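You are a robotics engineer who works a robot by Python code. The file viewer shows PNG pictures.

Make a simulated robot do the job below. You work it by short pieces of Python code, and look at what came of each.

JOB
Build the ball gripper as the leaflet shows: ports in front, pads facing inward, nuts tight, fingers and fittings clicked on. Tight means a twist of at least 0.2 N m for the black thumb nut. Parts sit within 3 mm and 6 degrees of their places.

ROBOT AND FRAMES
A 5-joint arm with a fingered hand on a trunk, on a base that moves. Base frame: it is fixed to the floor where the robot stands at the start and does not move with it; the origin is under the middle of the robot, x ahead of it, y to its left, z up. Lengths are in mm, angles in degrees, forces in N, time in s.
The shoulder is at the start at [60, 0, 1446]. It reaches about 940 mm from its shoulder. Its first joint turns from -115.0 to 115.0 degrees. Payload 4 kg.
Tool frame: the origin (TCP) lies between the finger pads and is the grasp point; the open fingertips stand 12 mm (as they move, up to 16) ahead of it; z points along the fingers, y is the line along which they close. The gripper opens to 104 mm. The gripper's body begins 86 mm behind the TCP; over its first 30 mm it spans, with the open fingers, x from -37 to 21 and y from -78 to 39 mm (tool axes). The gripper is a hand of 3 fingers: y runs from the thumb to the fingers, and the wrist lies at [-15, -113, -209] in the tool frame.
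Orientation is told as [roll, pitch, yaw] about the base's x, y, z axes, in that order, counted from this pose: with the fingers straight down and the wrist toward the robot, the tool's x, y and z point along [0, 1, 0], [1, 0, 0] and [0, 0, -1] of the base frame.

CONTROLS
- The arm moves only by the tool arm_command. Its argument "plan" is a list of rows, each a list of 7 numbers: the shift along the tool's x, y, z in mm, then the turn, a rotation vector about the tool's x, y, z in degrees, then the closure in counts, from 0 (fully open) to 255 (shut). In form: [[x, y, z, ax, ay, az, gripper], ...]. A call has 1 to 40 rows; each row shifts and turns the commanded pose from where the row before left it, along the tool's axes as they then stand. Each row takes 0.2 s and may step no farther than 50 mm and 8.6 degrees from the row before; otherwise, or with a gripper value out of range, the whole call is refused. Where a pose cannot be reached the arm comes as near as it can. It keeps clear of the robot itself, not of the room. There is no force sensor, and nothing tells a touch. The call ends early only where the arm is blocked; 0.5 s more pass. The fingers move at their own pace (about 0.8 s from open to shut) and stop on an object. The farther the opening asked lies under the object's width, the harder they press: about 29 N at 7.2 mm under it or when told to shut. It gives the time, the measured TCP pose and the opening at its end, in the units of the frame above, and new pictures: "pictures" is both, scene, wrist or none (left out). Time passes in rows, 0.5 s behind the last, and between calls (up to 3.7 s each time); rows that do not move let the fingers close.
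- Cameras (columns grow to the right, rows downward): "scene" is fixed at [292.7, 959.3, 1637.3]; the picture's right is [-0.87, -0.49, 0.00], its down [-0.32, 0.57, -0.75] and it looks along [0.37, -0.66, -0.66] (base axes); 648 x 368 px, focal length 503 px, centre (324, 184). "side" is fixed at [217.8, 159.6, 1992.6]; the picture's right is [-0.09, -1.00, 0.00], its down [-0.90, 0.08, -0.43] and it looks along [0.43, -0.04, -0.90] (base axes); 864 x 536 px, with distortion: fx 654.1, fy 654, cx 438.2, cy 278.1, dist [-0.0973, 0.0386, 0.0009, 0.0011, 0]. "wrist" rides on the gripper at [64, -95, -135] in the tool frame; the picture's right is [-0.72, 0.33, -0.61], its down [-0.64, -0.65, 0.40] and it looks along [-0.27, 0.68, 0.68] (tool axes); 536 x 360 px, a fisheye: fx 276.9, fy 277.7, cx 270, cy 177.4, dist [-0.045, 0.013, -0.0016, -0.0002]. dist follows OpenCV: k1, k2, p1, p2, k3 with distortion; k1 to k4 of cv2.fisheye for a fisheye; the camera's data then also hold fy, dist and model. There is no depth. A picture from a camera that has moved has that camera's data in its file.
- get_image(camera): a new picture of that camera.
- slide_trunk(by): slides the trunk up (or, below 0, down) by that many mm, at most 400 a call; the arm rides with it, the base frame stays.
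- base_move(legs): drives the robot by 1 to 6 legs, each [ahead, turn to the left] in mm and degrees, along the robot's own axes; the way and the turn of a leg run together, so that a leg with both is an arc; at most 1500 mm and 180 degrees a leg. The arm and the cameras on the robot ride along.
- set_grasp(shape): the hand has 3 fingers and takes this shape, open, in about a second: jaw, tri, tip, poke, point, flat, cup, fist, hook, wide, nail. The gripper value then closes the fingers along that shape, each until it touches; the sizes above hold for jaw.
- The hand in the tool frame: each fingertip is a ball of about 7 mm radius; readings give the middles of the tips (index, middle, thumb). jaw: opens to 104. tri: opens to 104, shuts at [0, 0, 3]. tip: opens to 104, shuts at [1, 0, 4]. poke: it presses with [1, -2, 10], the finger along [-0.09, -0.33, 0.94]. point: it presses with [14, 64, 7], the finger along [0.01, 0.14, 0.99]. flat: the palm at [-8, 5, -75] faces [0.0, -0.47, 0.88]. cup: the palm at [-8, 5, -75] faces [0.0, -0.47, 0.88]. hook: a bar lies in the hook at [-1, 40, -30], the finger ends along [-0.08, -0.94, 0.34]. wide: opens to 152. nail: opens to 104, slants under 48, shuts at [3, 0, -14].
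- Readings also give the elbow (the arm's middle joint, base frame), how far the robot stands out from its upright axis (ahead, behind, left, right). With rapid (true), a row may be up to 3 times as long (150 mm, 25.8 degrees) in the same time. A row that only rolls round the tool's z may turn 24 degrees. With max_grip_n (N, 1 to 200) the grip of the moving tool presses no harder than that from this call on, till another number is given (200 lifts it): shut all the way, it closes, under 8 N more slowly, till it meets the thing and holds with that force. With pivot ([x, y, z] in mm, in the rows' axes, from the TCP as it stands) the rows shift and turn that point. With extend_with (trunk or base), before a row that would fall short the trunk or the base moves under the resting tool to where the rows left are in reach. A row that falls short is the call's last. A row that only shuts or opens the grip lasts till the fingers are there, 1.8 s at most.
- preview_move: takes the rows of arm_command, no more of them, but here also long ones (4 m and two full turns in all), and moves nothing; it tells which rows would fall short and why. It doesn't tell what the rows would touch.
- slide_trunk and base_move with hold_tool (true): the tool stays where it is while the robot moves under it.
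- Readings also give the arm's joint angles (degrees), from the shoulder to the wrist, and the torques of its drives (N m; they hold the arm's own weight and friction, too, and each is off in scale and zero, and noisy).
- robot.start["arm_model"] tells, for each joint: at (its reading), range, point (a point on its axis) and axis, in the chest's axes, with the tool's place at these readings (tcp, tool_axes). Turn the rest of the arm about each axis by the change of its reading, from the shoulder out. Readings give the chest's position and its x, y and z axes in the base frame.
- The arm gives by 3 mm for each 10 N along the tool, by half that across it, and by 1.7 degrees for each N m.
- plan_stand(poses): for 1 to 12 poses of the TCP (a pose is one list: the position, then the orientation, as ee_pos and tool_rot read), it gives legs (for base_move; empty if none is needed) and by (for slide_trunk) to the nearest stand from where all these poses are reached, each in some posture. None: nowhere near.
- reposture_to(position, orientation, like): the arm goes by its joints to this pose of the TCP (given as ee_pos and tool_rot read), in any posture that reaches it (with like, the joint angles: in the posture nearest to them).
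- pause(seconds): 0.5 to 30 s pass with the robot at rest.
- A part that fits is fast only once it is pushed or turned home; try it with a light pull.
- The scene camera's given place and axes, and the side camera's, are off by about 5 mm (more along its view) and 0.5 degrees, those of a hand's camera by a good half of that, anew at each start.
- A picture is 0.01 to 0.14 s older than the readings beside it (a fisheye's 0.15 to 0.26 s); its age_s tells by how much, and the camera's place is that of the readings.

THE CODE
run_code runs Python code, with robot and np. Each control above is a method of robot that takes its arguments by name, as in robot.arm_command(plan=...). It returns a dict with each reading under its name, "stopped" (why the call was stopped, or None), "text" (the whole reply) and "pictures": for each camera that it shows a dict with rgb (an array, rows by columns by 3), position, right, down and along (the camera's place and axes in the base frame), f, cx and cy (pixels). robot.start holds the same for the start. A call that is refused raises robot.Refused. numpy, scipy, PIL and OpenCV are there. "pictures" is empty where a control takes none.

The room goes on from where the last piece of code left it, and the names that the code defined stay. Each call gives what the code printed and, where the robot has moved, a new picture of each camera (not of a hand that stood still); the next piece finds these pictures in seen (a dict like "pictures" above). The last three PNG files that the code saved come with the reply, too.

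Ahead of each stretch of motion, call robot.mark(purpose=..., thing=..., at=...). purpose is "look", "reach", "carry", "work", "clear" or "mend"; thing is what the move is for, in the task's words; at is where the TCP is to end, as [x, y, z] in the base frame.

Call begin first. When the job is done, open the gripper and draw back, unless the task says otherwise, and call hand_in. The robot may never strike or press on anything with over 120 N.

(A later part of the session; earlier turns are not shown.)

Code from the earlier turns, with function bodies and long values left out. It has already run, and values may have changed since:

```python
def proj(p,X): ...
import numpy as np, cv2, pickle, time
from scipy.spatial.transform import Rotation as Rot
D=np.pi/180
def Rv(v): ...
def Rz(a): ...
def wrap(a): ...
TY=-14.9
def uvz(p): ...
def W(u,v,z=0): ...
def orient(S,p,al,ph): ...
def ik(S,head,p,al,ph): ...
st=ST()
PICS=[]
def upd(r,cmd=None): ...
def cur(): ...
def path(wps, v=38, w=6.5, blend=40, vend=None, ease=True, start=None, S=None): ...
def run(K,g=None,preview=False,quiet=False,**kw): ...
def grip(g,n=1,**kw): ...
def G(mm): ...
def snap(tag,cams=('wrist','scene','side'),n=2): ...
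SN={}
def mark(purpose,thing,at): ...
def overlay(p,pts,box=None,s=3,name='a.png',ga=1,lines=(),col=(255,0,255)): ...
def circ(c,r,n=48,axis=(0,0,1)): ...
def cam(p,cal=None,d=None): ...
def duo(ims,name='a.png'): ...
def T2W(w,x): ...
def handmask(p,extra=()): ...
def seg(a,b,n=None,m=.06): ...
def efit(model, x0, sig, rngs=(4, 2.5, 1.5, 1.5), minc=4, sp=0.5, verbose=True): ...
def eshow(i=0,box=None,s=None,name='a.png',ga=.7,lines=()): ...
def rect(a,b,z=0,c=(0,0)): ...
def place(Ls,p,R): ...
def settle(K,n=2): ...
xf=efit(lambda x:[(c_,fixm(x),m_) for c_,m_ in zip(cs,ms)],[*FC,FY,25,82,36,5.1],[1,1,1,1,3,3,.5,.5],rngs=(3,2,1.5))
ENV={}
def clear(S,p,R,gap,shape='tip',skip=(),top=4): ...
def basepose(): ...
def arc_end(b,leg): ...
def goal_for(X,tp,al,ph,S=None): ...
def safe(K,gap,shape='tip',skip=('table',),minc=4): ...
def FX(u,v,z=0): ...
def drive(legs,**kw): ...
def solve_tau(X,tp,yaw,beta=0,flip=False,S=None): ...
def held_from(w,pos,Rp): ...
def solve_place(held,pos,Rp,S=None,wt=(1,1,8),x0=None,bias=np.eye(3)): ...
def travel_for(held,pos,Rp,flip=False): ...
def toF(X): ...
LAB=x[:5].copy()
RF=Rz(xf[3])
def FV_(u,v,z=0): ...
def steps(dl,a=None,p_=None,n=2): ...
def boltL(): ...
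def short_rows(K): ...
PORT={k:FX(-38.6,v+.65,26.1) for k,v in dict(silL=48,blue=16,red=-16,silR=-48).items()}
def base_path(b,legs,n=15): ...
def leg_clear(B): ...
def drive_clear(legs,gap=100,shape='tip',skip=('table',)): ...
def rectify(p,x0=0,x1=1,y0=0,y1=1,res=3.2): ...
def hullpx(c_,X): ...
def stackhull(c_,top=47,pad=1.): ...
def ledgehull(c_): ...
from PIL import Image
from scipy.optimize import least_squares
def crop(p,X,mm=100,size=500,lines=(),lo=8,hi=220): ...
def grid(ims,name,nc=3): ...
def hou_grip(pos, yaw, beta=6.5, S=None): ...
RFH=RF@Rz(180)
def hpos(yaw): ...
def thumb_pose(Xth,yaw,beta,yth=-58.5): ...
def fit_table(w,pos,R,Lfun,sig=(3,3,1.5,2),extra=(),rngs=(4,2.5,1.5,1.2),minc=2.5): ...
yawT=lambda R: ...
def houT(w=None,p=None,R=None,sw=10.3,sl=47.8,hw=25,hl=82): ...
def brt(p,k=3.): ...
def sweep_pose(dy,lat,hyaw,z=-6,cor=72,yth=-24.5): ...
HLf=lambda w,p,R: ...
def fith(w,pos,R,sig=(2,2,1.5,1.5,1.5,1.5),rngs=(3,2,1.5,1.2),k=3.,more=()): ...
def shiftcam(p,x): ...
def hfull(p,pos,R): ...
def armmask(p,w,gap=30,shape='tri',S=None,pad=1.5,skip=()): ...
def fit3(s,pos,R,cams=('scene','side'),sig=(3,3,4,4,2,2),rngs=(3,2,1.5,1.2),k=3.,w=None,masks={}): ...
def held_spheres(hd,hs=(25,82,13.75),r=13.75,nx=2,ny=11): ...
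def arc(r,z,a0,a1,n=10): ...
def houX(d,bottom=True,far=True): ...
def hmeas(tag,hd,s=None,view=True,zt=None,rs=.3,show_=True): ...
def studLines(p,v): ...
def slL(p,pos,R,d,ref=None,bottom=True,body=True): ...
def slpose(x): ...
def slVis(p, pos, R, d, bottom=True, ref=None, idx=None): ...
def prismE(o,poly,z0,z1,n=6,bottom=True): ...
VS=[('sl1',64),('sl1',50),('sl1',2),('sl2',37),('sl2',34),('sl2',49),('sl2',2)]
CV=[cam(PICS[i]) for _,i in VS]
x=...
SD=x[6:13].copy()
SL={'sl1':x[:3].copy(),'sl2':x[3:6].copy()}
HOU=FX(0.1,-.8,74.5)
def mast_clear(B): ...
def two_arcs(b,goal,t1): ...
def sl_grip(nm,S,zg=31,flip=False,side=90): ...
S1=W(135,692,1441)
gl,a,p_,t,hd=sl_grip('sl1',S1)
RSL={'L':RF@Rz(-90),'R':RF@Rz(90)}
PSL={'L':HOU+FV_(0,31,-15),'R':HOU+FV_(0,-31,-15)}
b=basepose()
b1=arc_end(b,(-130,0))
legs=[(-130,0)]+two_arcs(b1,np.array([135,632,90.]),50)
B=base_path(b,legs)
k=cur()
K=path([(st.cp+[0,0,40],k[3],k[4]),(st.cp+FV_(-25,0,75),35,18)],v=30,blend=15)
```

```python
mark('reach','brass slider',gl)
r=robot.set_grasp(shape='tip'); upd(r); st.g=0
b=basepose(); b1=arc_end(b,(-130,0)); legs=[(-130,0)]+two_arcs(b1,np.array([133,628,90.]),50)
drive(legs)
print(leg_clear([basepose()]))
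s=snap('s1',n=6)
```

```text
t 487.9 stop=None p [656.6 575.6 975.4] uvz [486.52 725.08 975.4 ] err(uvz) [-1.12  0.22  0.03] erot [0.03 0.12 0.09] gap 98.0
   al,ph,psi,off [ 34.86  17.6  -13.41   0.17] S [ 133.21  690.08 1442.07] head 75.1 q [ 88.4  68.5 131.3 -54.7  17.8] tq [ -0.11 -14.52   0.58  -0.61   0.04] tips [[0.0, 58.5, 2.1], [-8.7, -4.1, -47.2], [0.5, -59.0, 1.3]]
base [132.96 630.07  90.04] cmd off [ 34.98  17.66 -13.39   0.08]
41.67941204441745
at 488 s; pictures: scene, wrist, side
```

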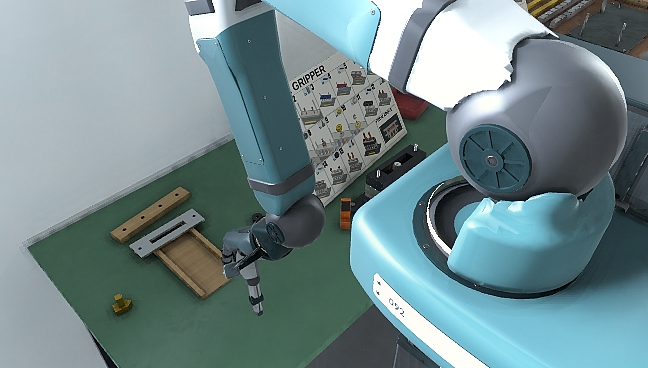

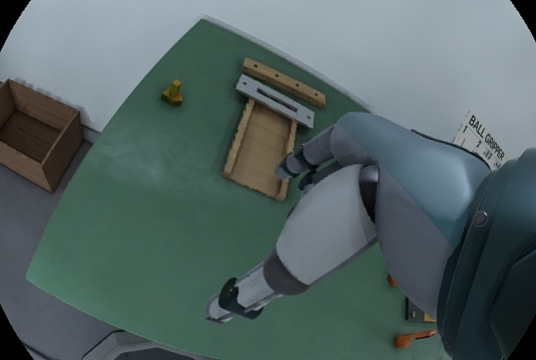

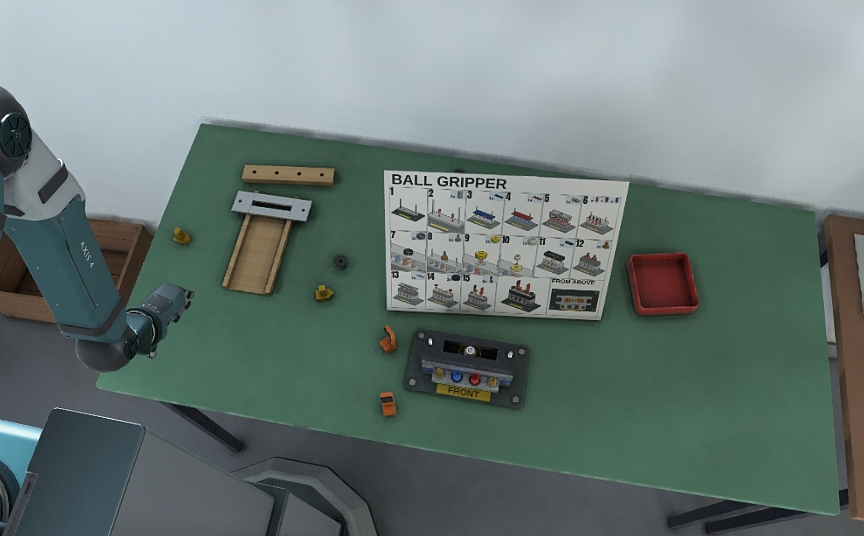

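```python
gl,a,p_,t,hd=sl_grip('sl1',st.S); hov=gl+[0,0,14]; print(uvz(gl),a,p_,t)
K=settle(path([(hov+FV_(-15,-8,45),a,p_),(hov,a,p_)],v=36,blend=35),2)
ENV.pop('sl1',None)
if safe(K,60,'tip') and not short_rows(K)[0]:
    mark('reach','brass slider',gl)
    run(K,g=list(np.interp(np.arange(len(K)),[0,len(K)-5],[20,G(36)])))
    s=snap('s2',n=5)
def fit_sl(w,pos,R,sig=(3,3,1.5,2),tilt=0,rngs=(5,3,2,1.5,1.2),bottom=False,m=None,extra=(),verbose=True,k=1.5):
    Ll=slVis(w,pos,R,SD,bottom); m=handmask(w,extra) if m is None else m; wb=brt(w,k); c0=pos+R@[0,0,31]
    def mk_(x): R2=Rv(np.r_[x[4],x[5],x[3]]*D)@R; return c0+x[:3]-R2@[0,0,31],R2
    x=efit(lambda x:[(wb,place(Ll,*mk_(x)),m)],np.zeros(6),np.r_[sig,max(tilt,.01),max(tilt,.01)],rngs=rngs,verbose=verbose)
    return mk_(x)
def tightmask(w,r=(11,14),extra=()):
    m=np.zeros(w['rgb'].shape[:2],np.uint8)
    cv2.fillPoly(m,[np.array([(536,140),(492,162),(468,140),(405,122),(350,107),(328,120),(300,145),(283,200),(268,255),(275,285),(295,296),(378,246),(392,285),(430,322),(440,360),(536,360)],np.int32)],1)
    t=proj(w,T2W(w,w['tips']))
    for j,k_,r_ in ((0,(305,165),r[0]),(2,(290,262),r[1])): cv2.line(m,tuple(np.round(t[j]).astype(int).tolist()),k_,1,int(2*r_+3))
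    for poly in extra: cv2.fillPoly(m,[np.round(poly).astype(np.int32)],1)
    return m
w=cam(s['wrist']); pos,R=slpose(SL['sl1']); pos,R=fit_sl(w,pos,R,m=tightmask(w))
print(uvz(pos),np.degrees(np.arctan2(R[1,0],R[0,0]))-TY,'tips in slider',((T2W(w,st.tips[[0,2]])-pos)@R).round(1)); eshow(0,s=8,name='s2_a.png',ga=.9);
```

```text
[727.46 852.45 834.03] 41.15122019274307 30.42893981906281 19.468068695258008
clear [(84.6, 'cover', 'index', 10), (98.8, 'rack', 'middle', 10), (146.9, 'holder', 'index', 10), (233.7, 'sl2', 'index', 1)] reach 624 n 13 OK (array([ 78.,  69.,  66., -53.,  18.]), array([ 88.,  97., 129., -23.,  30.]))
t 490.8 stop=None p [922.8 638.4 849.8] uvz [727.62 854.22 849.8 ] err(uvz) [0.16 1.77 1.77] erot [-0.07  0.01  0.15] gap 32.2
   al,ph,psi,off [41.12 30.39 -2.34 -0.05] S [ 133.25  690.29 1442.7 ] head 75.1 q [ 77.5  96.4  65.4 -22.9  30.4] tq [ -0.26 -19.44  -4.13  -0.75   0.06] tips [[0.4, 24.5, 3.9], [-8.7, -4.1, -47.2], [-0.2, -25.4, 3.3]]
efit [-1.35 -0.58  0.4   0.23  0.   -0.  ] sd [0.49 0.3  0.94 0.64 0.01 0.01] n 50 med|e| 0.20
[726.92 853.12 800.2 ] -101.22491630692566 tips in slider [[ -2.9  25.   46.1]
 [ -2.2 -24.9  46.4]]
at 491 s; pictures: scene, wrist, side, s2_a.png
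```

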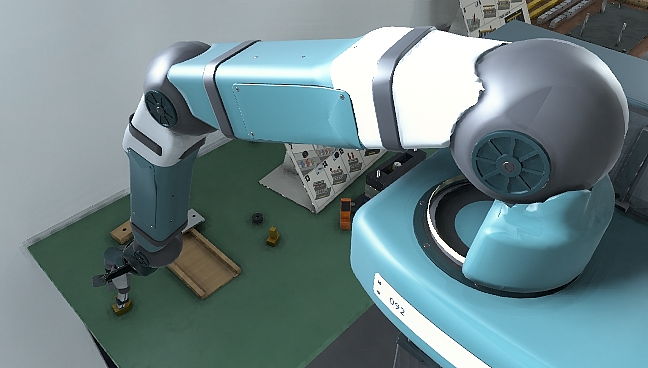

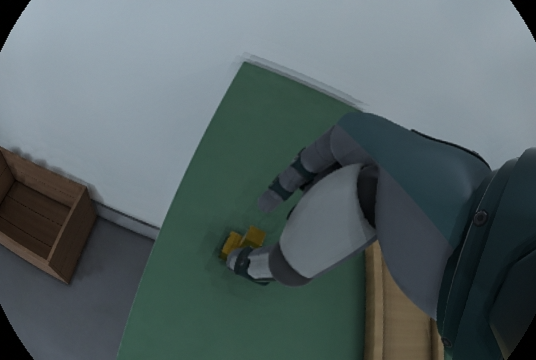

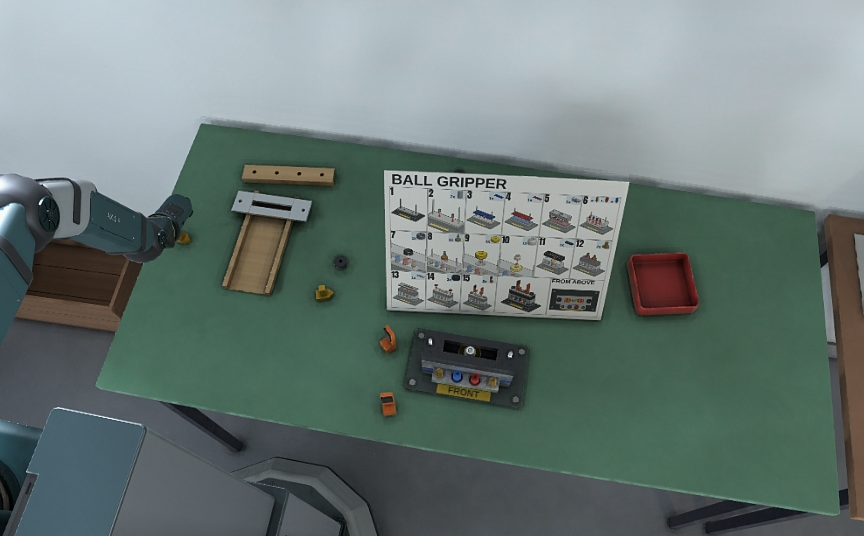

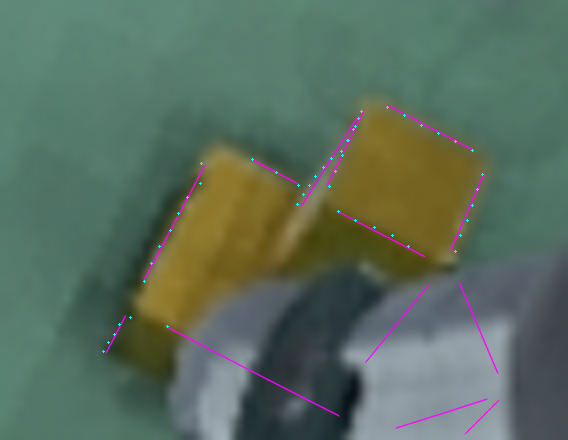

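```python
k=cur(); d_=R@[2.2,0,-14.2]
K=settle(path([(st.cp+d_*[1,1,.5],k[3],k[4]),(st.cp+d_,k[3],k[4])],v=7,blend=2),2)
run(K,g=list(np.linspace(G(36),G(26),len(K))))
s=snap('s3',('wrist',),n=4); w=cam(s['wrist']); pos,R=fit_sl(w,pos,R,sig=(2,2,1,.5),m=tightmask(w),rngs=(3,2,1.5,1.2))
tp_=((T2W(w,st.tips[[0,2]])-pos)@R); print(uvz(pos),'tips in slider',tp_.round(1),'neutral',((T2W(w,[.5,.3,3.6])-pos)@R).round(1)); i1=eshow(0,(205,205,285,285),8,None,ga=.9)
nt=(T2W(w,[.5,.3,3.6])-pos)@R
if abs(nt[0])<1.3 and abs(nt[1])<2:
    grip(255,max_grip_n=12)
    s=snap('s4',('wrist',),n=4); w=cam(s['wrist']); pos,R=fit_sl(w,pos,R,sig=(2,2,.8,2),m=tightmask(w),rngs=(3,2,1.5,1.2))
    print(uvz(pos),np.degrees(np.arctan2(R[1,0],R[0,0]))-TY,'tips in slider',((T2W(w,st.tips[[0,2]])-pos)@R).round(1)); hs4=held_from(w,pos,R)
    duo([i1,eshow(0,(205,205,285,285),8,None,ga=.9)],'s4_a.png')
else: duo([i1],'s3_a.png')
```

```text
t 492.3 stop=None p [922.1 635.1 833.3] uvz [727.79 850.85 833.3 ] err(uvz) [ 0.76  0.56 -0.53] erot [-0.05  0.02  0.25] gap 25.8
   al,ph,psi,off [41.12 30.19 -2.71  0.13] S [ 133.25  690.29 1442.7 ] head 75.1 q [ 77.7  99.3  62.  -22.4  30.2] tq [ -0.26 -19.08  -4.13  -0.68   0.02] tips [[0.1, 20.9, 4.4], [-8.7, -4.1, -47.2], [-0.1, -20.7, 2.9]]
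efit [ 0.32 -0.46 -0.33  0.   -0.    0.  ] sd [0.38 0.22 0.69 0.38 0.01 0.01] n 53 med|e| 0.24
[727.36 852.76 799.86] tips in slider [[  0.3  21.7  29.3]
 [  0.9 -19.9  30.7]] neutral [ 0.1  1.1 30.2]
t 493.8 stop=None p [922.1 635.1 832.9] uvz [727.79 850.85 832.9 ] err(uvz) [ 0.76  0.56 -0.93] erot [-0.15  0.04  0.45] gap 7.7
   al,ph,psi,off [41.08 29.96 -2.73  0.2 ] S [ 133.35  690.32 1442.7 ] head 75.1 q [ 77.7  99.3  61.9 -22.3  30.2] tq [ -0.68 -19.66  -4.53  -0.8    0.02] tips [[1.0, 8.6, 4.5], [-8.9, -4.0, -52.2], [-0.8, -11.8, 3.4]]
efit [-0.77 -0.69 -0.1   1.55 -0.    0.  ] sd [0.44 0.21 0.74 0.84 0.01 0.01] n 21 med|e| 0.15
[726.79 851.9  799.76] -99.67571919759436 tips in slider [[ -1.3   9.8  29.2]
 [  0.2 -10.6  29.7]]
at 494 s; pictures: scene, wrist, side, s4_a.png
```

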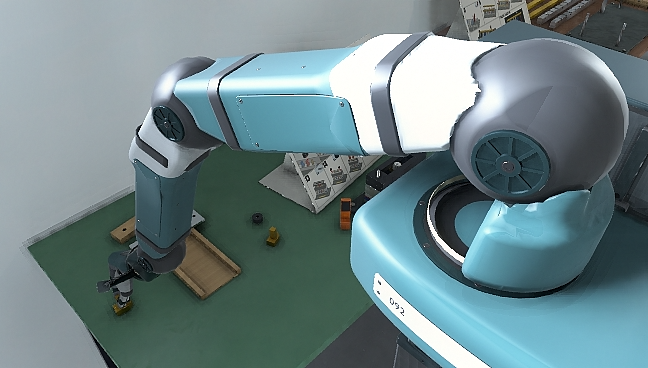

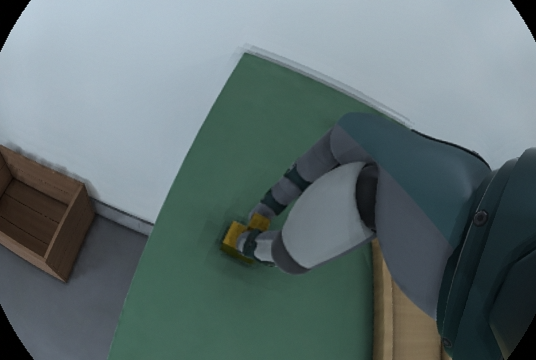

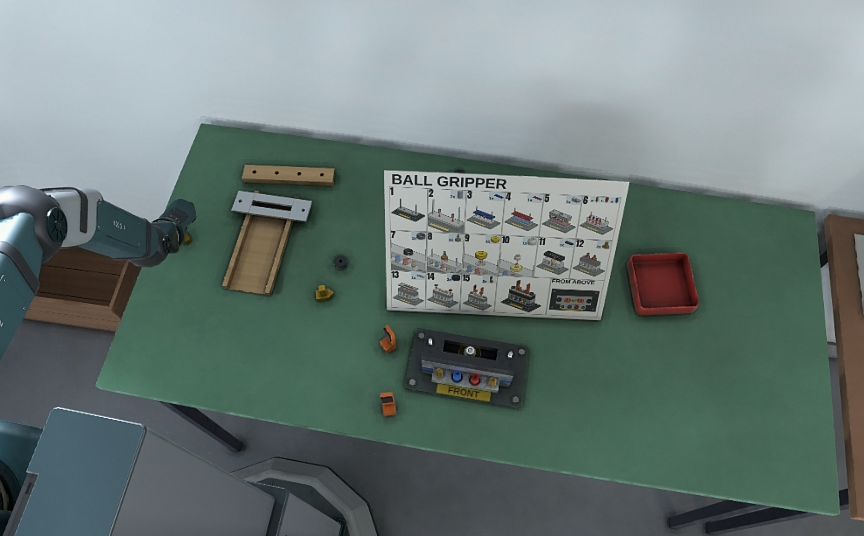

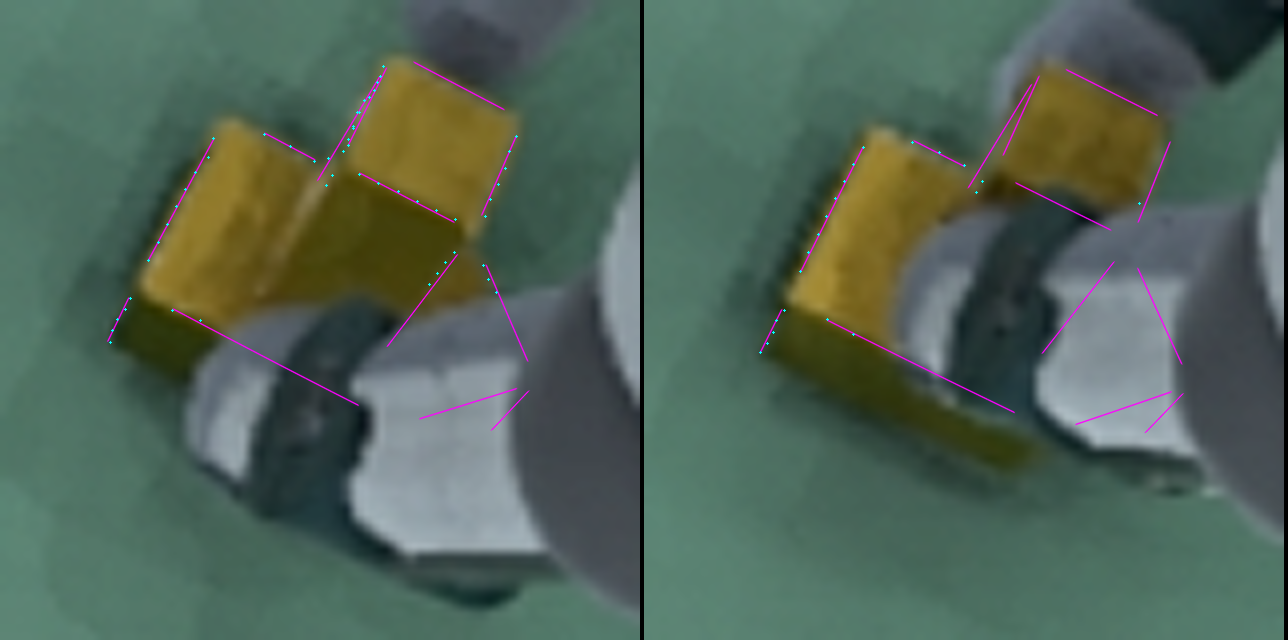

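```python
THP=np.array([(235,243),(236,236),(243,230.5),(250,227.5),(255,226.5),(263,229),(290,228),(290,275),(272,268),(255.5,262),(248.5,257.5),(238.5,254.5)])
def pinchmask(w,dx=0):
    m=np.zeros(w['rgb'].shape[:2],np.uint8); cv2.fillPoly(m,[np.round(THP+dx).astype(np.int32)],1); return m
w=cam(SN['s4']['wrist']); pos,R=fit_sl(w,pos,R,sig=(1,1,.5,1.5),m=pinchmask(w),rngs=(2,1.5,1.2),bottom=True); hs4=held_from(w,pos,R); i1=eshow(0,(215,205,285,275),9,None,ga=.9)
print(np.degrees(np.arctan2(R[1,0],R[0,0]))-TY,hs4[0])
HELD=np.array([[*(hs4[0]+hs4[1]@np.array(c_)),r_] for c_,r_ in (([-7,0,7],12),([8,0,7],12),([0,0,25],9))])
zc=52
hv=np.array([np.cos(st.head*D),np.sin(st.head*D),0])
tr=travel_for(hs4,PSL['L']+[0,0,zc],RSL['L']); S2=st.S+tr*hv
g2,a2,p2,e=solve_place(hs4,PSL['L']+[0,0,zc],RSL['L'],S2,x0=cur()[3:]); pre=g2-tr*hv; print(tr,uvz(pre),a2,p2,e)
k=cur(); K=settle(path([(st.cp+[0,0,50],k[3],k[4]),(pre,a2,p2)],v=26,blend=35),1)
if safe(K,12,'tip') and not short_rows(K)[0]:
    mark('carry','brass slider into the housing',g2+[0,0,-zc])
    run(K)
    s=snap('s5',('wrist',),n=4); w=cam(s['wrist']); pos,R=fit_sl(w,T2W(w,hs4[0]),w['tR']@hs4[1],sig=(1.5,1.5,1.5,2),tilt=3,m=pinchmask(w),rngs=(3,2,1.5,1.2),bottom=True); hs5=held_from(w,pos,R)
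    print(hs5[0],(Rot.from_matrix(hs4[1].T@hs5[1]).as_rotvec()/D).round(1))
    duo([i1,eshow(0,(215,205,285,275),9,None,ga=.9)],'s5_a.png')
```

```text
efit [ 0.37 -0.02 -0.39  0.23 -0.    0.  ] sd [0.23 0.14 0.4  0.58 0.01 0.01] n 63 med|e| 0.19
-99.44089022995867 [-10.16  -0.85  31.96]
-642.3184331602782 [552.56 892.61 978.91] 41.083803021585304 30.19570619277042 [ 0.  0. -0.]
clear [(91.4, 'cover', 'middle', 0), (95.1, 'rack', 'middle', 0), (160.8, 'holder', 'index', 0), (252.6, 'sl2', 'wrist', 0)] reach 626 n 13 OK (array([ 68.,  69.,  65., -48.,  30.]), array([ 78.,  97., 117., -23.,  30.]))
t 496.9 stop=None p [763.8 719.9 978.1] uvz [553.01 892.09 978.1 ] err(uvz) [ 0.45 -0.52 -0.81] erot [-0.01 -0.2   0.12] gap 7.3
   al,ph,psi,off [41.27 29.95  6.93  0.11] S [ 133.32  690.42 1442.69] head 75.1 q [ 68.1  69.2 117.2 -47.7  30.1] tq [ -0.5  -15.72  -1.66  -0.74   0.06] tips [[1.0, 8.6, 4.5], [-7.6, -1.3, -59.5], [-0.8, -11.8, 3.4]]
efit [ 1.29 -0.24 -1.96  1.91 -0.27 -0.51] sd [0.59 0.23 0.94 0.61 0.34 0.48] n 62 med|e| 0.27
[-10.73   0.75  33.84] [ 0.6 -0.1  1.9]
at 497 s; pictures: scene, wrist, side, s5_a.png
```

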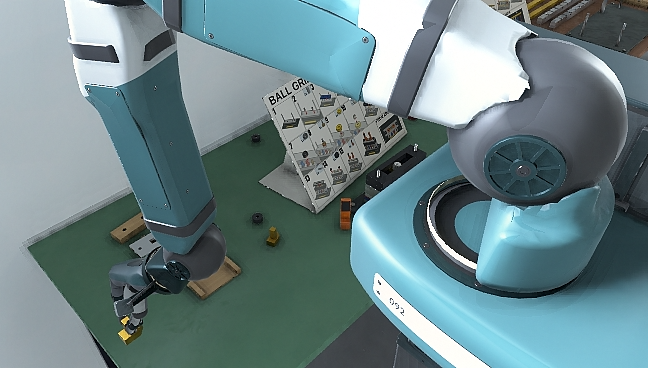

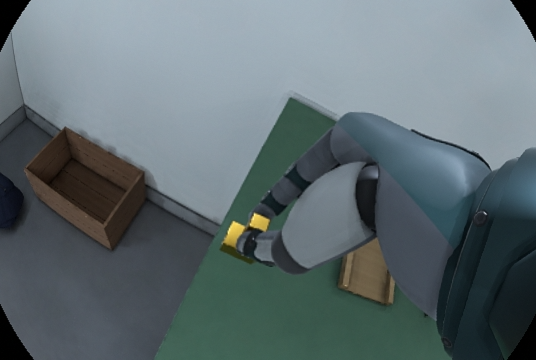

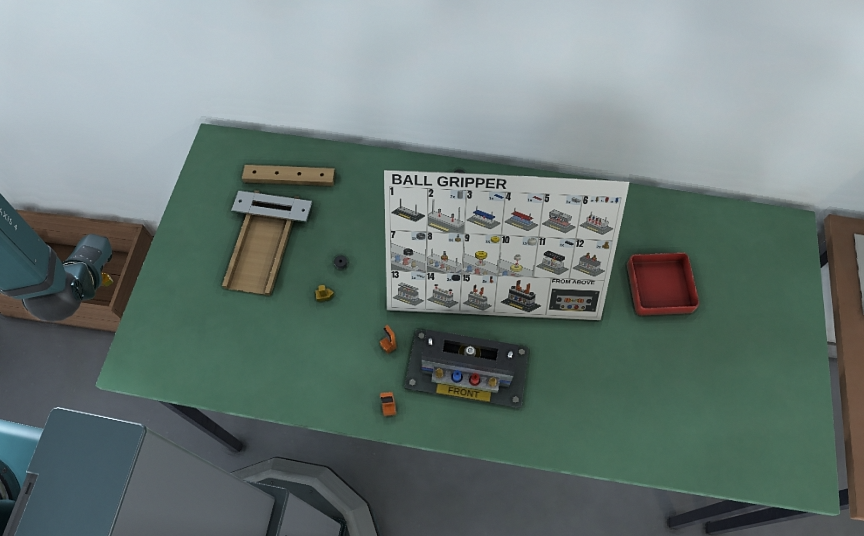

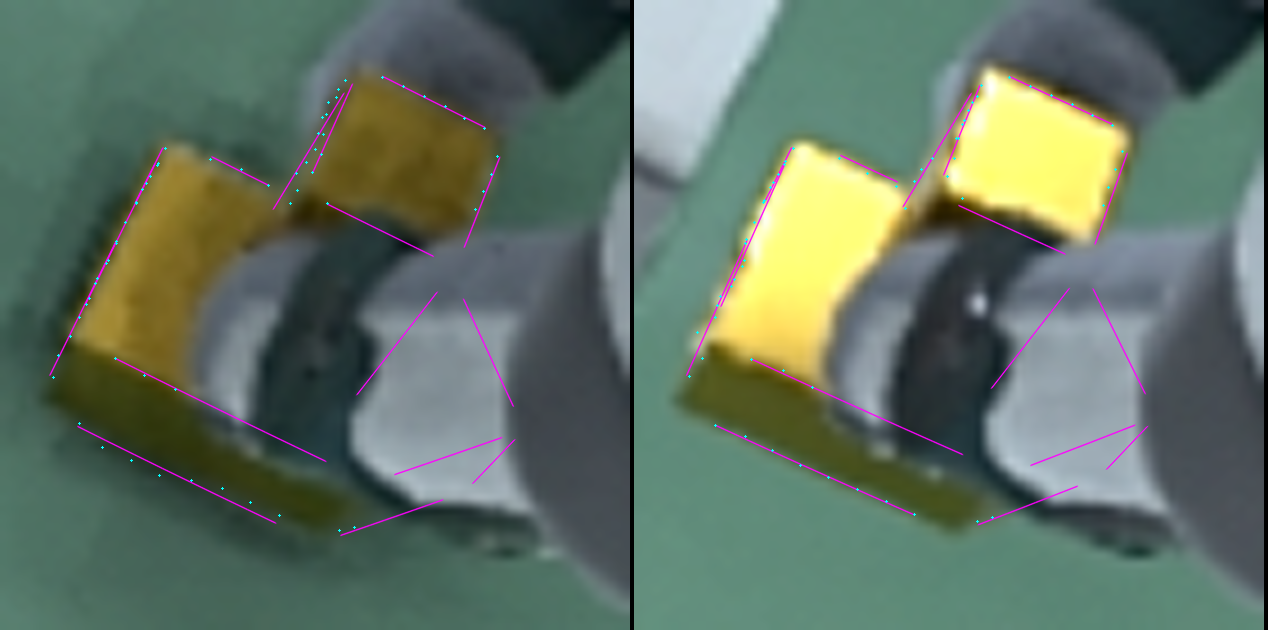

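```python
pos,R=fit_sl(w,T2W(w,hs4[0]),w['tR']@hs4[1],sig=(1.5,1.5,.3,3),tilt=1,m=pinchmask(w),rngs=(3,2,1.5,1.2),bottom=True,k=1); hs5=held_from(w,pos,R)
print(hs5[0],(Rot.from_matrix(hs4[1].T@hs5[1]).as_rotvec()/D).round(1))
tr=travel_for(hs5,PSL['L']+[0,0,zc],RSL['L']); print(tr,drive_clear([(tr,0)],12,'tip'))
drive([[tr*1.005,0]])
g2,a2,p2,e=solve_place(hs5,PSL['L']+[0,0,15+7],RSL['L'],wt=(1,1,1.5),x0=cur()[3:]); print(uvz(g2),a2,p2,e)
K=settle(path([(g2+[0,0,14],a2,p2),(g2,a2,p2)],v=16,blend=8),2)
if safe(K,12,'tip',minc=0) : run(K)
s=snap('s6',n=5)
```

```text
efit [ 0.05 -0.01 -0.16  1.6  -0.6  -1.28] sd [0.22 0.11 0.29 0.63 0.26 0.36] n 61 med|e| 0.24
[-10.3   -0.04  32.06] [ 1.4 -0.3  1.6]
-636.6273481512876 ([(18.2, 'studL', 'held'), (21.6, 'studL', 'held')], 41.3, array([133.62,  -6.21,  90.05]))
t 500.8 stop=None p [596.2  92.3 977.2] uvz [552.42 242.5  977.2 ] err(uvz) [-0.96 -0.62 -0.61] erot [-0.02 -0.02 -0.05] gap 7.0
   al,ph,psi,off [41.27 30.26  6.64 -0.16] S [ 130.4    43.46 1442.24] head 74.6 q [ 68.2  69.3 117.  -47.6  30.1] tq [ -0.58 -16.34  -1.49  -0.83   0.08] tips [[1.0, 8.6, 4.5], [-7.6, -1.3, -59.5], [-0.8, -11.8, 3.4]]
base [129.61 -16.53  89.53] cmd off [41.26 30.24  6.64 -0.11]
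[553.24 249.93 949.02] 39.87158298239121 32.29901699895205 [-0.23  0.57  0.2 ]
clear [(2.1, 'stack', 'held', 3), (17.2, 'studL', 'held', 2), (39.6, 'silLp', 'held', 3), (41.3, 'bluep', 'held', 3)] reach 449 n 6 OK (array([ 67.,  70., 112., -47.,  31.]), array([ 68.,  74., 116., -46.,  32.]))
t 502.1 stop=None p [596.3  99.5 947.9] uvz [550.67 249.48 947.9 ] err(uvz) [-2.58 -0.45 -1.12] erot [ 0.06  0.03 -0.1 ] gap 7.0
   al,ph,psi,off [39.87 32.36  7.19  0.04] S [ 129.95   44.38 1441.7 ] head 74.6 q [ 67.4  73.9 112.5 -46.3  32.4] tq [ -0.47 -17.06  -1.19  -0.83   0.  ] tips [[1.0, 8.6, 4.5], [-7.6, -1.3, -59.5], [-0.8, -11.8, 3.4]]
at 502 s; pictures: scene, wrist, side
```

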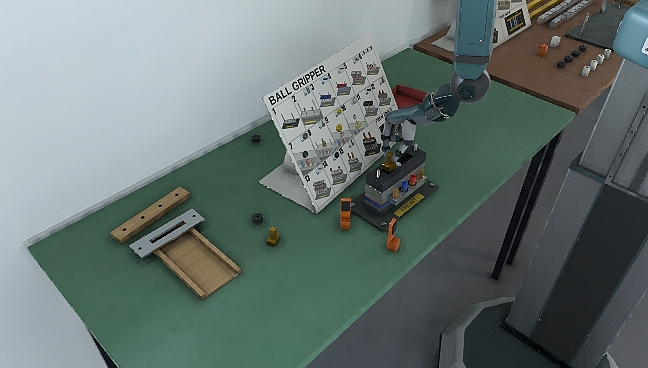

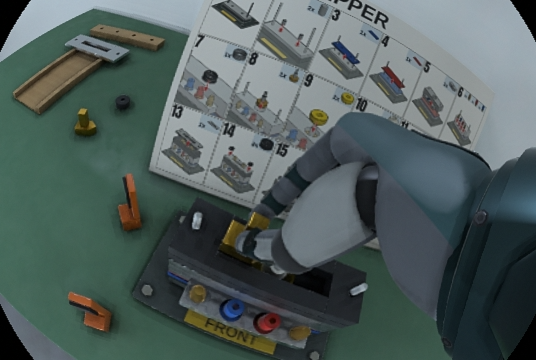

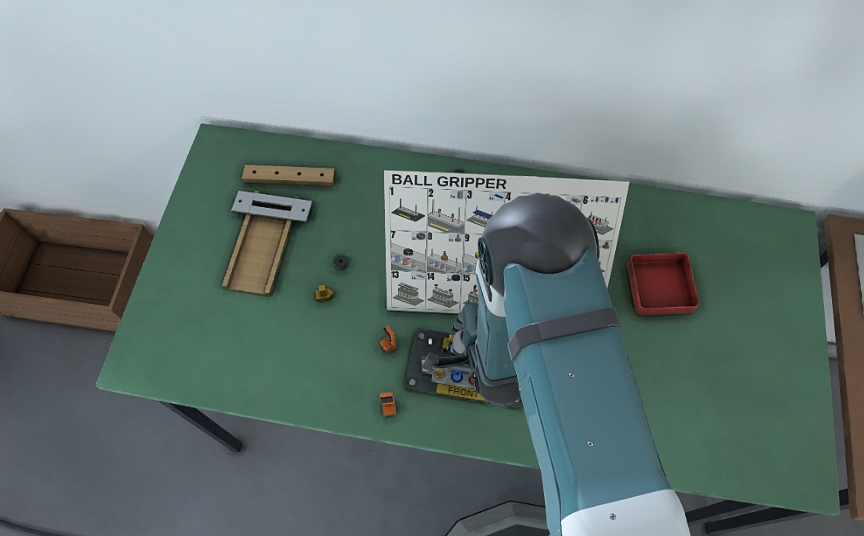

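```python
def housL(sw=10.6): return place(houT(sw=sw)[:4]+houT(sw=sw)[6:],HOU,RFH)
def studTop(): return [circ(FX(0,v,94.5),2.2,12) for v in (70,-70)]
def loch(p,ex=(),verbose=True,d0=None,top=75,k=2.,Lh=None,mextra=None,sig=(1.8,1.8,1.3,.12,.12,.15),rngs=(4,2.5,1.5,1.2)):
    p.pop('d',None); d0=np.r_[FV_(0,.8,.4),0,0,0] if d0 is None else d0; c_=cam(p,None,d0); ex=[hullpx(c_,e_) for e_ in ex]
    st_=[hullpx(c_,[circ(FX(0,v,top),4.5),circ(FX(0,v,95.5),4.5)]) for v in (70,-70)]
    m1=handmask(p,ex+st_); m2=handmask(p,ex+[stackhull(c_,top),ledgehull(c_),hullpx(c_,[circ(PORT[k_],9) for k_ in PORT]+[circ(PORT[k_]+[0,0,24],9) for k_ in PORT])])
    La=housL() if Lh is None else Lh; Lb=place(boltL()+rect(LAB[2],LAB[3],LAB[4],LAB[:2]),xf[:3],RF); pb=brt(p,k)
    p['d']=efit(lambda d:[(cam(pb,None,d),La,m1),(cam(pb,None,d),Lb,m2)],d0,sig,rngs=rngs,verbose=verbose,minc=3)
    return cam(p)
def slhull(pos,R,pad=1.5): return [np.array([[a,b,z] for a in(-15.5-pad,19.5+pad) for b in(-10-pad,10+pad) for z in(-pad,14+pad)]+[[a,b,41] for a in(-7,7) for b in(-7,7)])@R.T+pos]
def slmeas(tag,hs,side,mask=None,tilt=1,zs=.3,view=True,box=(150,185,380,360),k=1.2):
    s=SN[tag]; p=s['wrist']; p.pop('d',None); w=cam(p)
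    pos,R=fit_sl(w,T2W(w,hs[0]),w['tR']@hs[1],sig=(1,1,zs,1.5),tilt=tilt,m=pinchmask(w) if mask is None else mask,rngs=(2,1.5,1.2),bottom=True,k=k); h2=held_from(w,pos,R)
    i0=eshow(0,(215,205,285,275),10,None,ga=.8)
    w=loch(p,[slhull(pos,R)]); pos,R=T2W(w,h2[0]),w['tR']@h2[1]
    print('slider rel place',(toF(pos)-toF(PSL[side])).round(2),'rot(u,v,z)',(Rot.from_matrix(RF.T@R@RSL[side].T@RF).as_rotvec()/D).round(2),'true-cmd',(toF(w['tp'])-toF(p['cp'])).round(2),'in-hand d',(h2[0]-hs[0]).round(2),'tq',st.tq[[0,1,3,5,6]])
    if view:
        i1=overlay(brt(w,2),[],box,4,None,.9,housL()+studTop()+place(boltL()+rect(LAB[2],LAB[3],LAB[4],LAB[:2]),xf[:3],RF))
        duo([i0,i1],tag+'_m.png')
        ims=[]
        for c in ('scene','side'):
            if c in s: q=cam(s[c]); ims.append(crop(q,pos+[0,0,12],45,700,housL()+studTop()+place(slVis(q,pos,R,SD),pos,R),12,230))
        if ims: duo(ims,tag+'_n.png')
    return w,h2,pos,R
w,hs6,pos,R=slmeas('s6',hs5,'L')
```

```text
efit [ 0.35  0.56  0.01 -1.02  0.42  0.39] sd [0.19 0.1  0.29 0.57 0.24 0.33] n 64 med|e| 0.15
efit [ 0.78  0.98  1.65 -0.03  0.02  0.1 ] sd [0.13 0.15 0.19 0.08 0.06 0.06] n 164 med|e| 0.21
slider rel place [-2.16  1.52 22.55] rot(u,v,z) [ 0.9   0.75 -0.82] true-cmd [-2.07  0.7   0.53] in-hand d [ 0.75 -0.11  0.26] tq [ -0.47 -17.06  -1.19  -0.83   0.  ]
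at 502 s; pictures: s6_m.png, s6_n.png
```

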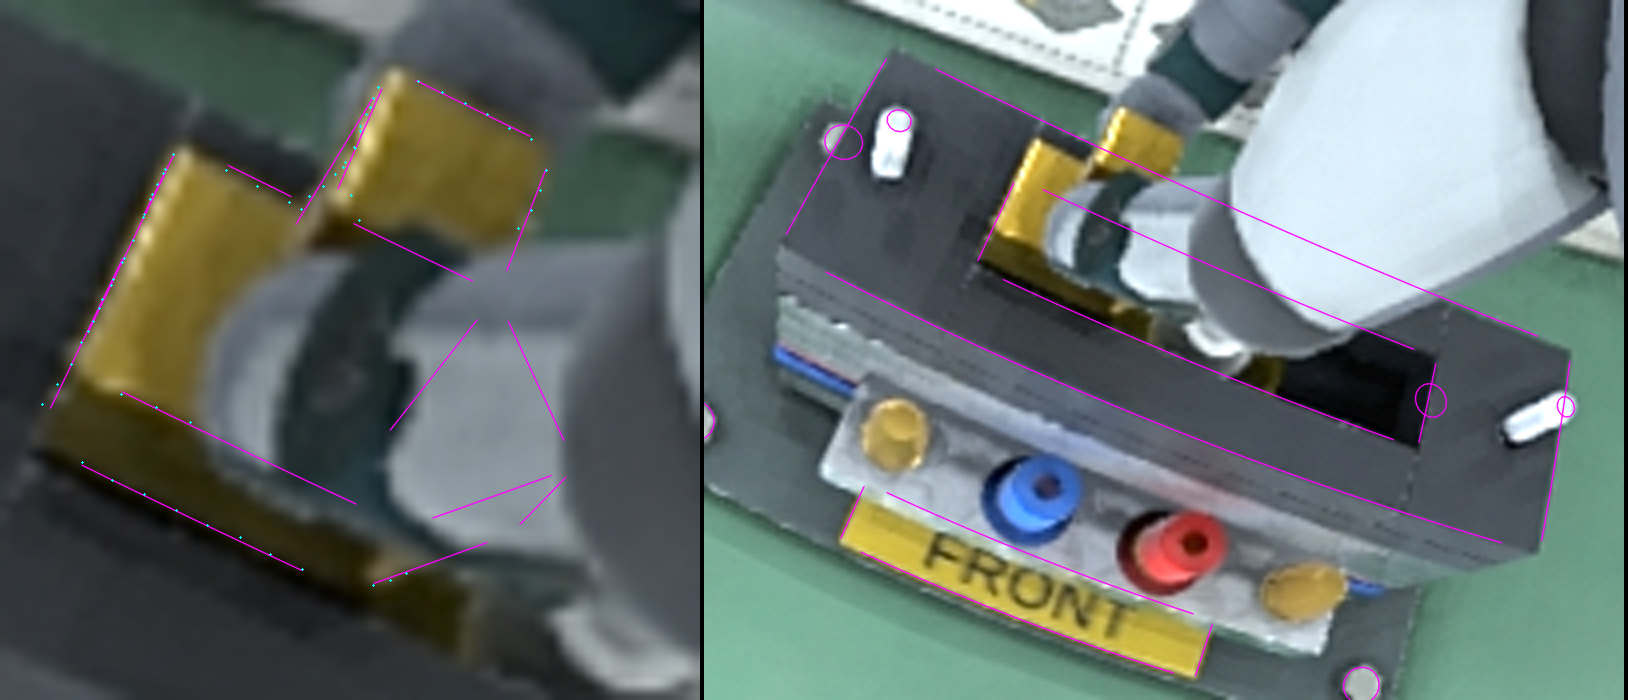

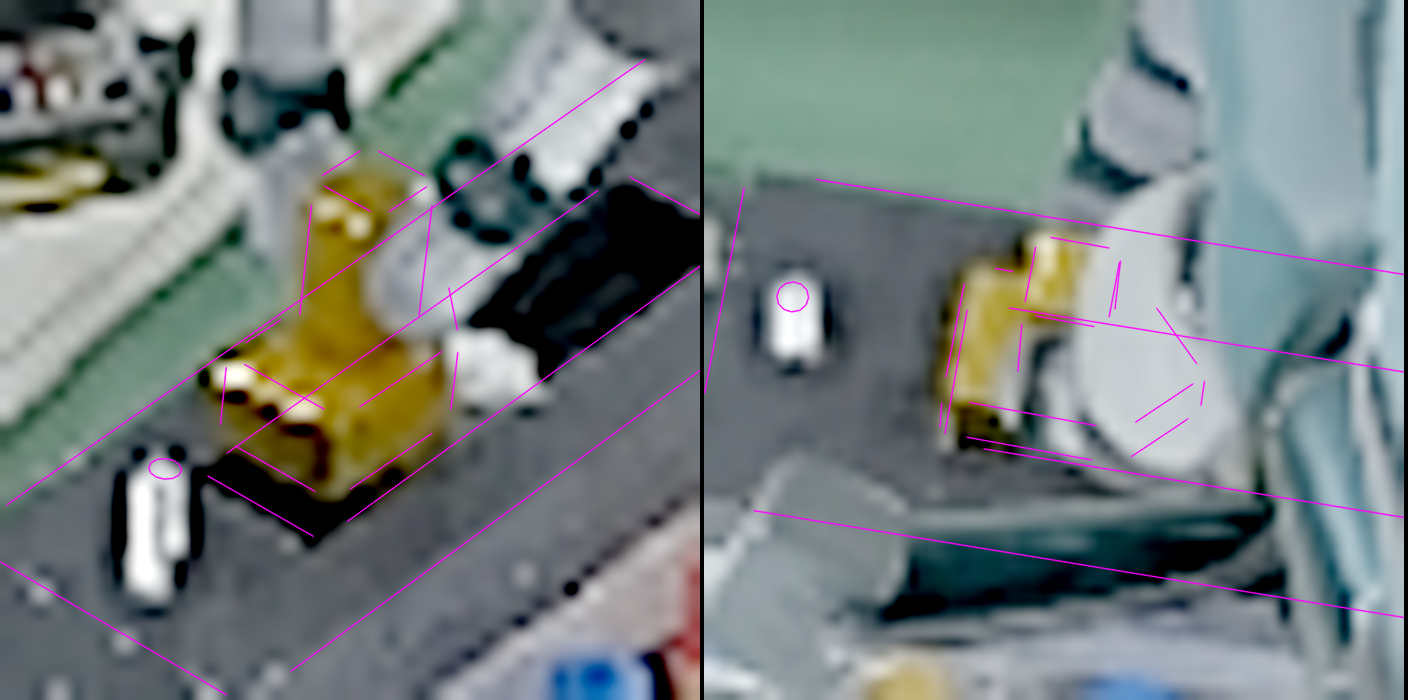

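```python
run(steps([(1.2,-1.2,-2.5),(1.7,-1.8,-5.8)],n=2)); s=snap('s7',n=6)
w,hs7,pos,R=slmeas('s7',hs6,'L')
```

```text
t 503.0 stop=None p [600.3  98.3 942.9] uvz [554.84 249.35 942.9 ] err(uvz) [-0.1   1.22 -0.32] erot [-0.07 -0.03  0.  ] gap 7.0
   al,ph,psi,off [39.87 32.3   7.11 -0.21] S [ 129.95   44.38 1441.7 ] head 74.6 q [ 67.8  74.8 111.5 -46.2  32.1] tq [ -0.14 -17.    -1.33  -0.82   0.04] tips [[1.0, 8.6, 4.5], [-7.6, -1.3, -59.5], [-0.8, -11.8, 3.4]]
efit [ 0.02  0.05 -0.02 -0.09 -0.06  0.32] sd [0.19 0.1  0.29 0.57 0.24 0.33] n 64 med|e| 0.17
efit [-0.7  -0.38  1.34 -0.05  0.05  0.19] sd [0.11 0.13 0.18 0.07 0.06 0.06] n 166 med|e| 0.18
slider rel place [ 0.81 -0.48 17.21] rot(u,v,z) [ 0.52  0.98 -1.02] true-cmd [-0.69  0.67  1.02] in-hand d [-0.04 -0.15  0.01] tq [ -0.14 -17.    -1.33  -0.82   0.04]
at 503 s; pictures: scene, wrist, side, s7_m.png, s7_n.png
```

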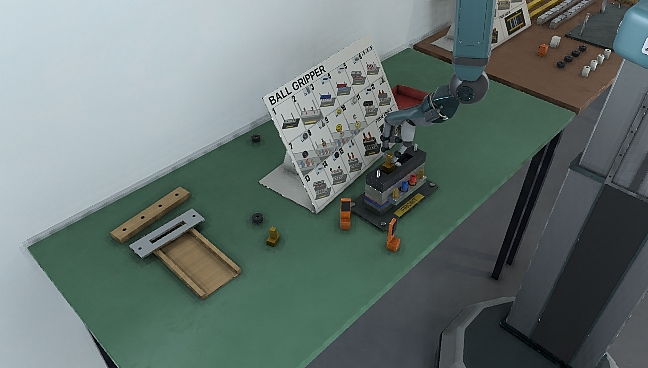

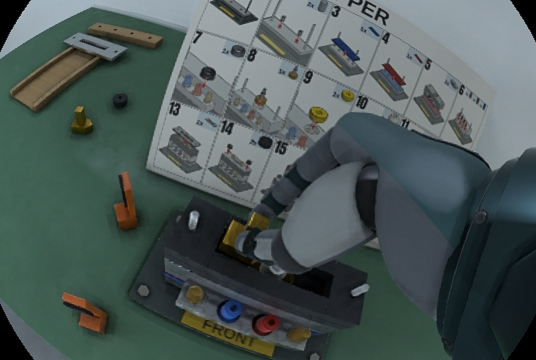

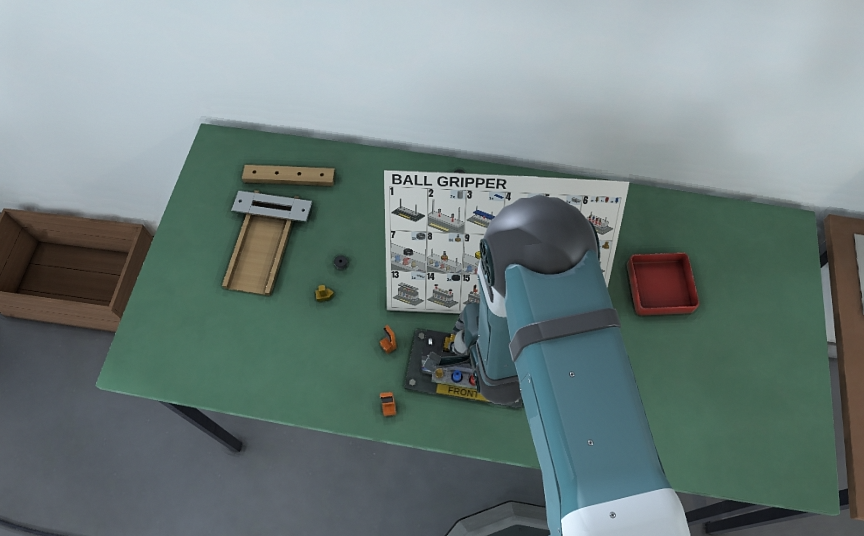

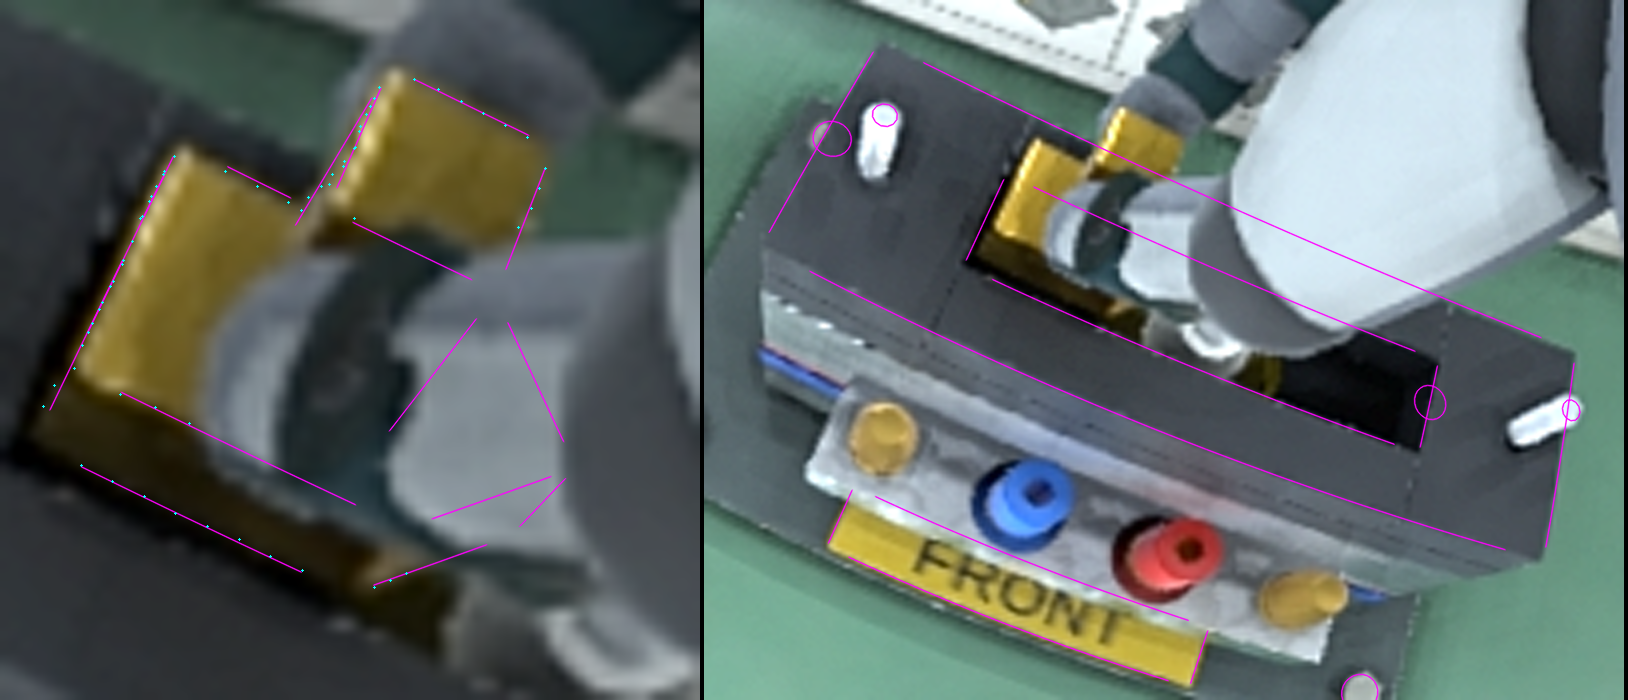

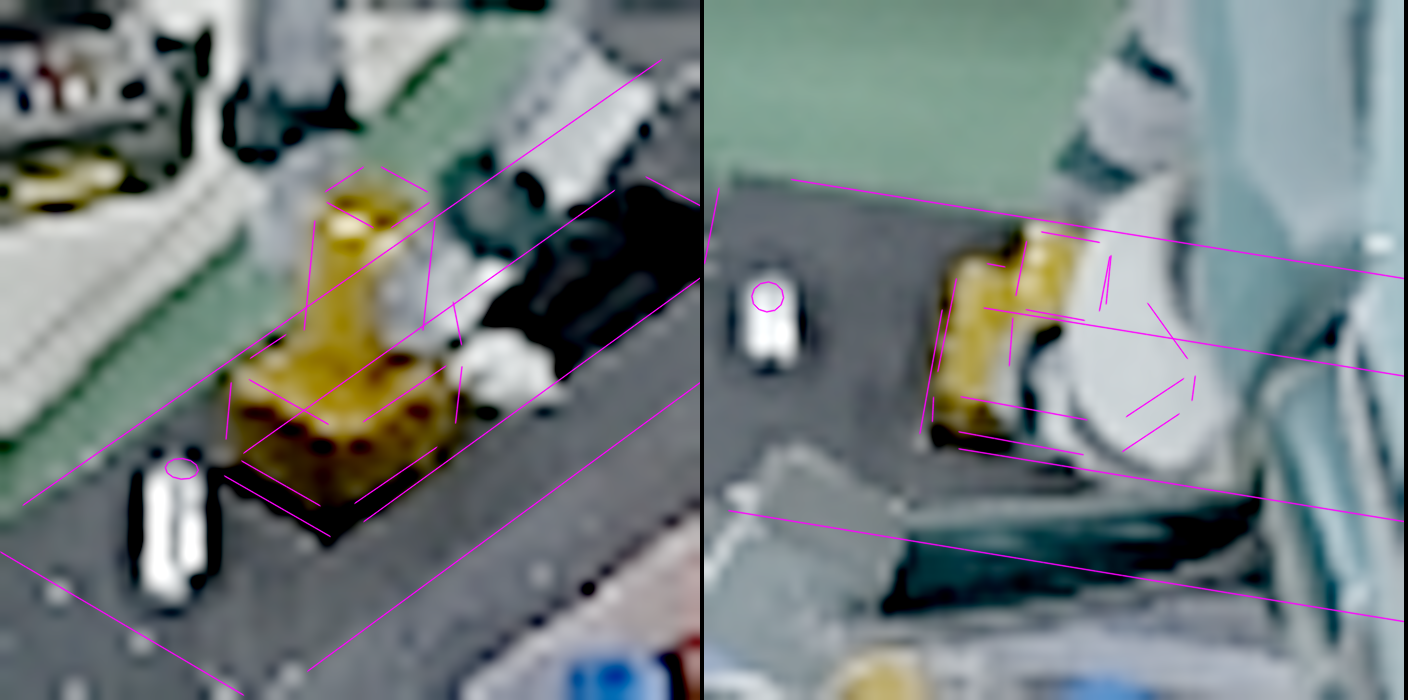

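```python
run(steps([(-1.0,0,-.6),(-1.1,0,-2),(-1.0,0,-4),(-.9,0,-6)],n=1)); s=snap('s8',('wrist',),n=6)
w,hs8,pos,R=slmeas('s8',hs7,'L')
```

```text
t 504.3 stop=None p [598.8  97.6 936.8] uvz [553.57 248.29 936.8 ] err(uvz) [-0.47  0.16 -0.42] erot [-0.06  0.07 -0.04] gap 6.9
   al,ph,psi,off [39.78 32.22  6.97 -0.08] S [ 130.2    44.65 1441.59] head 74.6 q [ 67.8  75.9 110.6 -46.3  32.1] tq [ -0.64 -16.22  -1.5   -0.87   0.04] tips [[1.9, 10.5, 3.5], [-7.6, -1.3, -59.5], [0.7, -11.8, 2.5]]
efit [ 0.35  0.1   0.02 -0.94  0.13  0.76] sd [0.2  0.1  0.29 0.57 0.25 0.35] n 63 med|e| 0.19
efit [ 0.28  0.07  3.24 -0.06 -0.05  0.15] sd [0.12 0.12 0.18 0.07 0.06 0.06] n 169 med|e| 0.19
slider rel place [ 0.28 -0.67 13.04] rot(u,v,z) [ 0.47  1.74 -2.  ] true-cmd [-0.22  0.3   2.82] in-hand d [ 0.16 -0.11  0.02] tq [ -0.64 -16.22  -1.5   -0.87   0.04]
at 504 s; pictures: scene, wrist, side, s8_m.png
```

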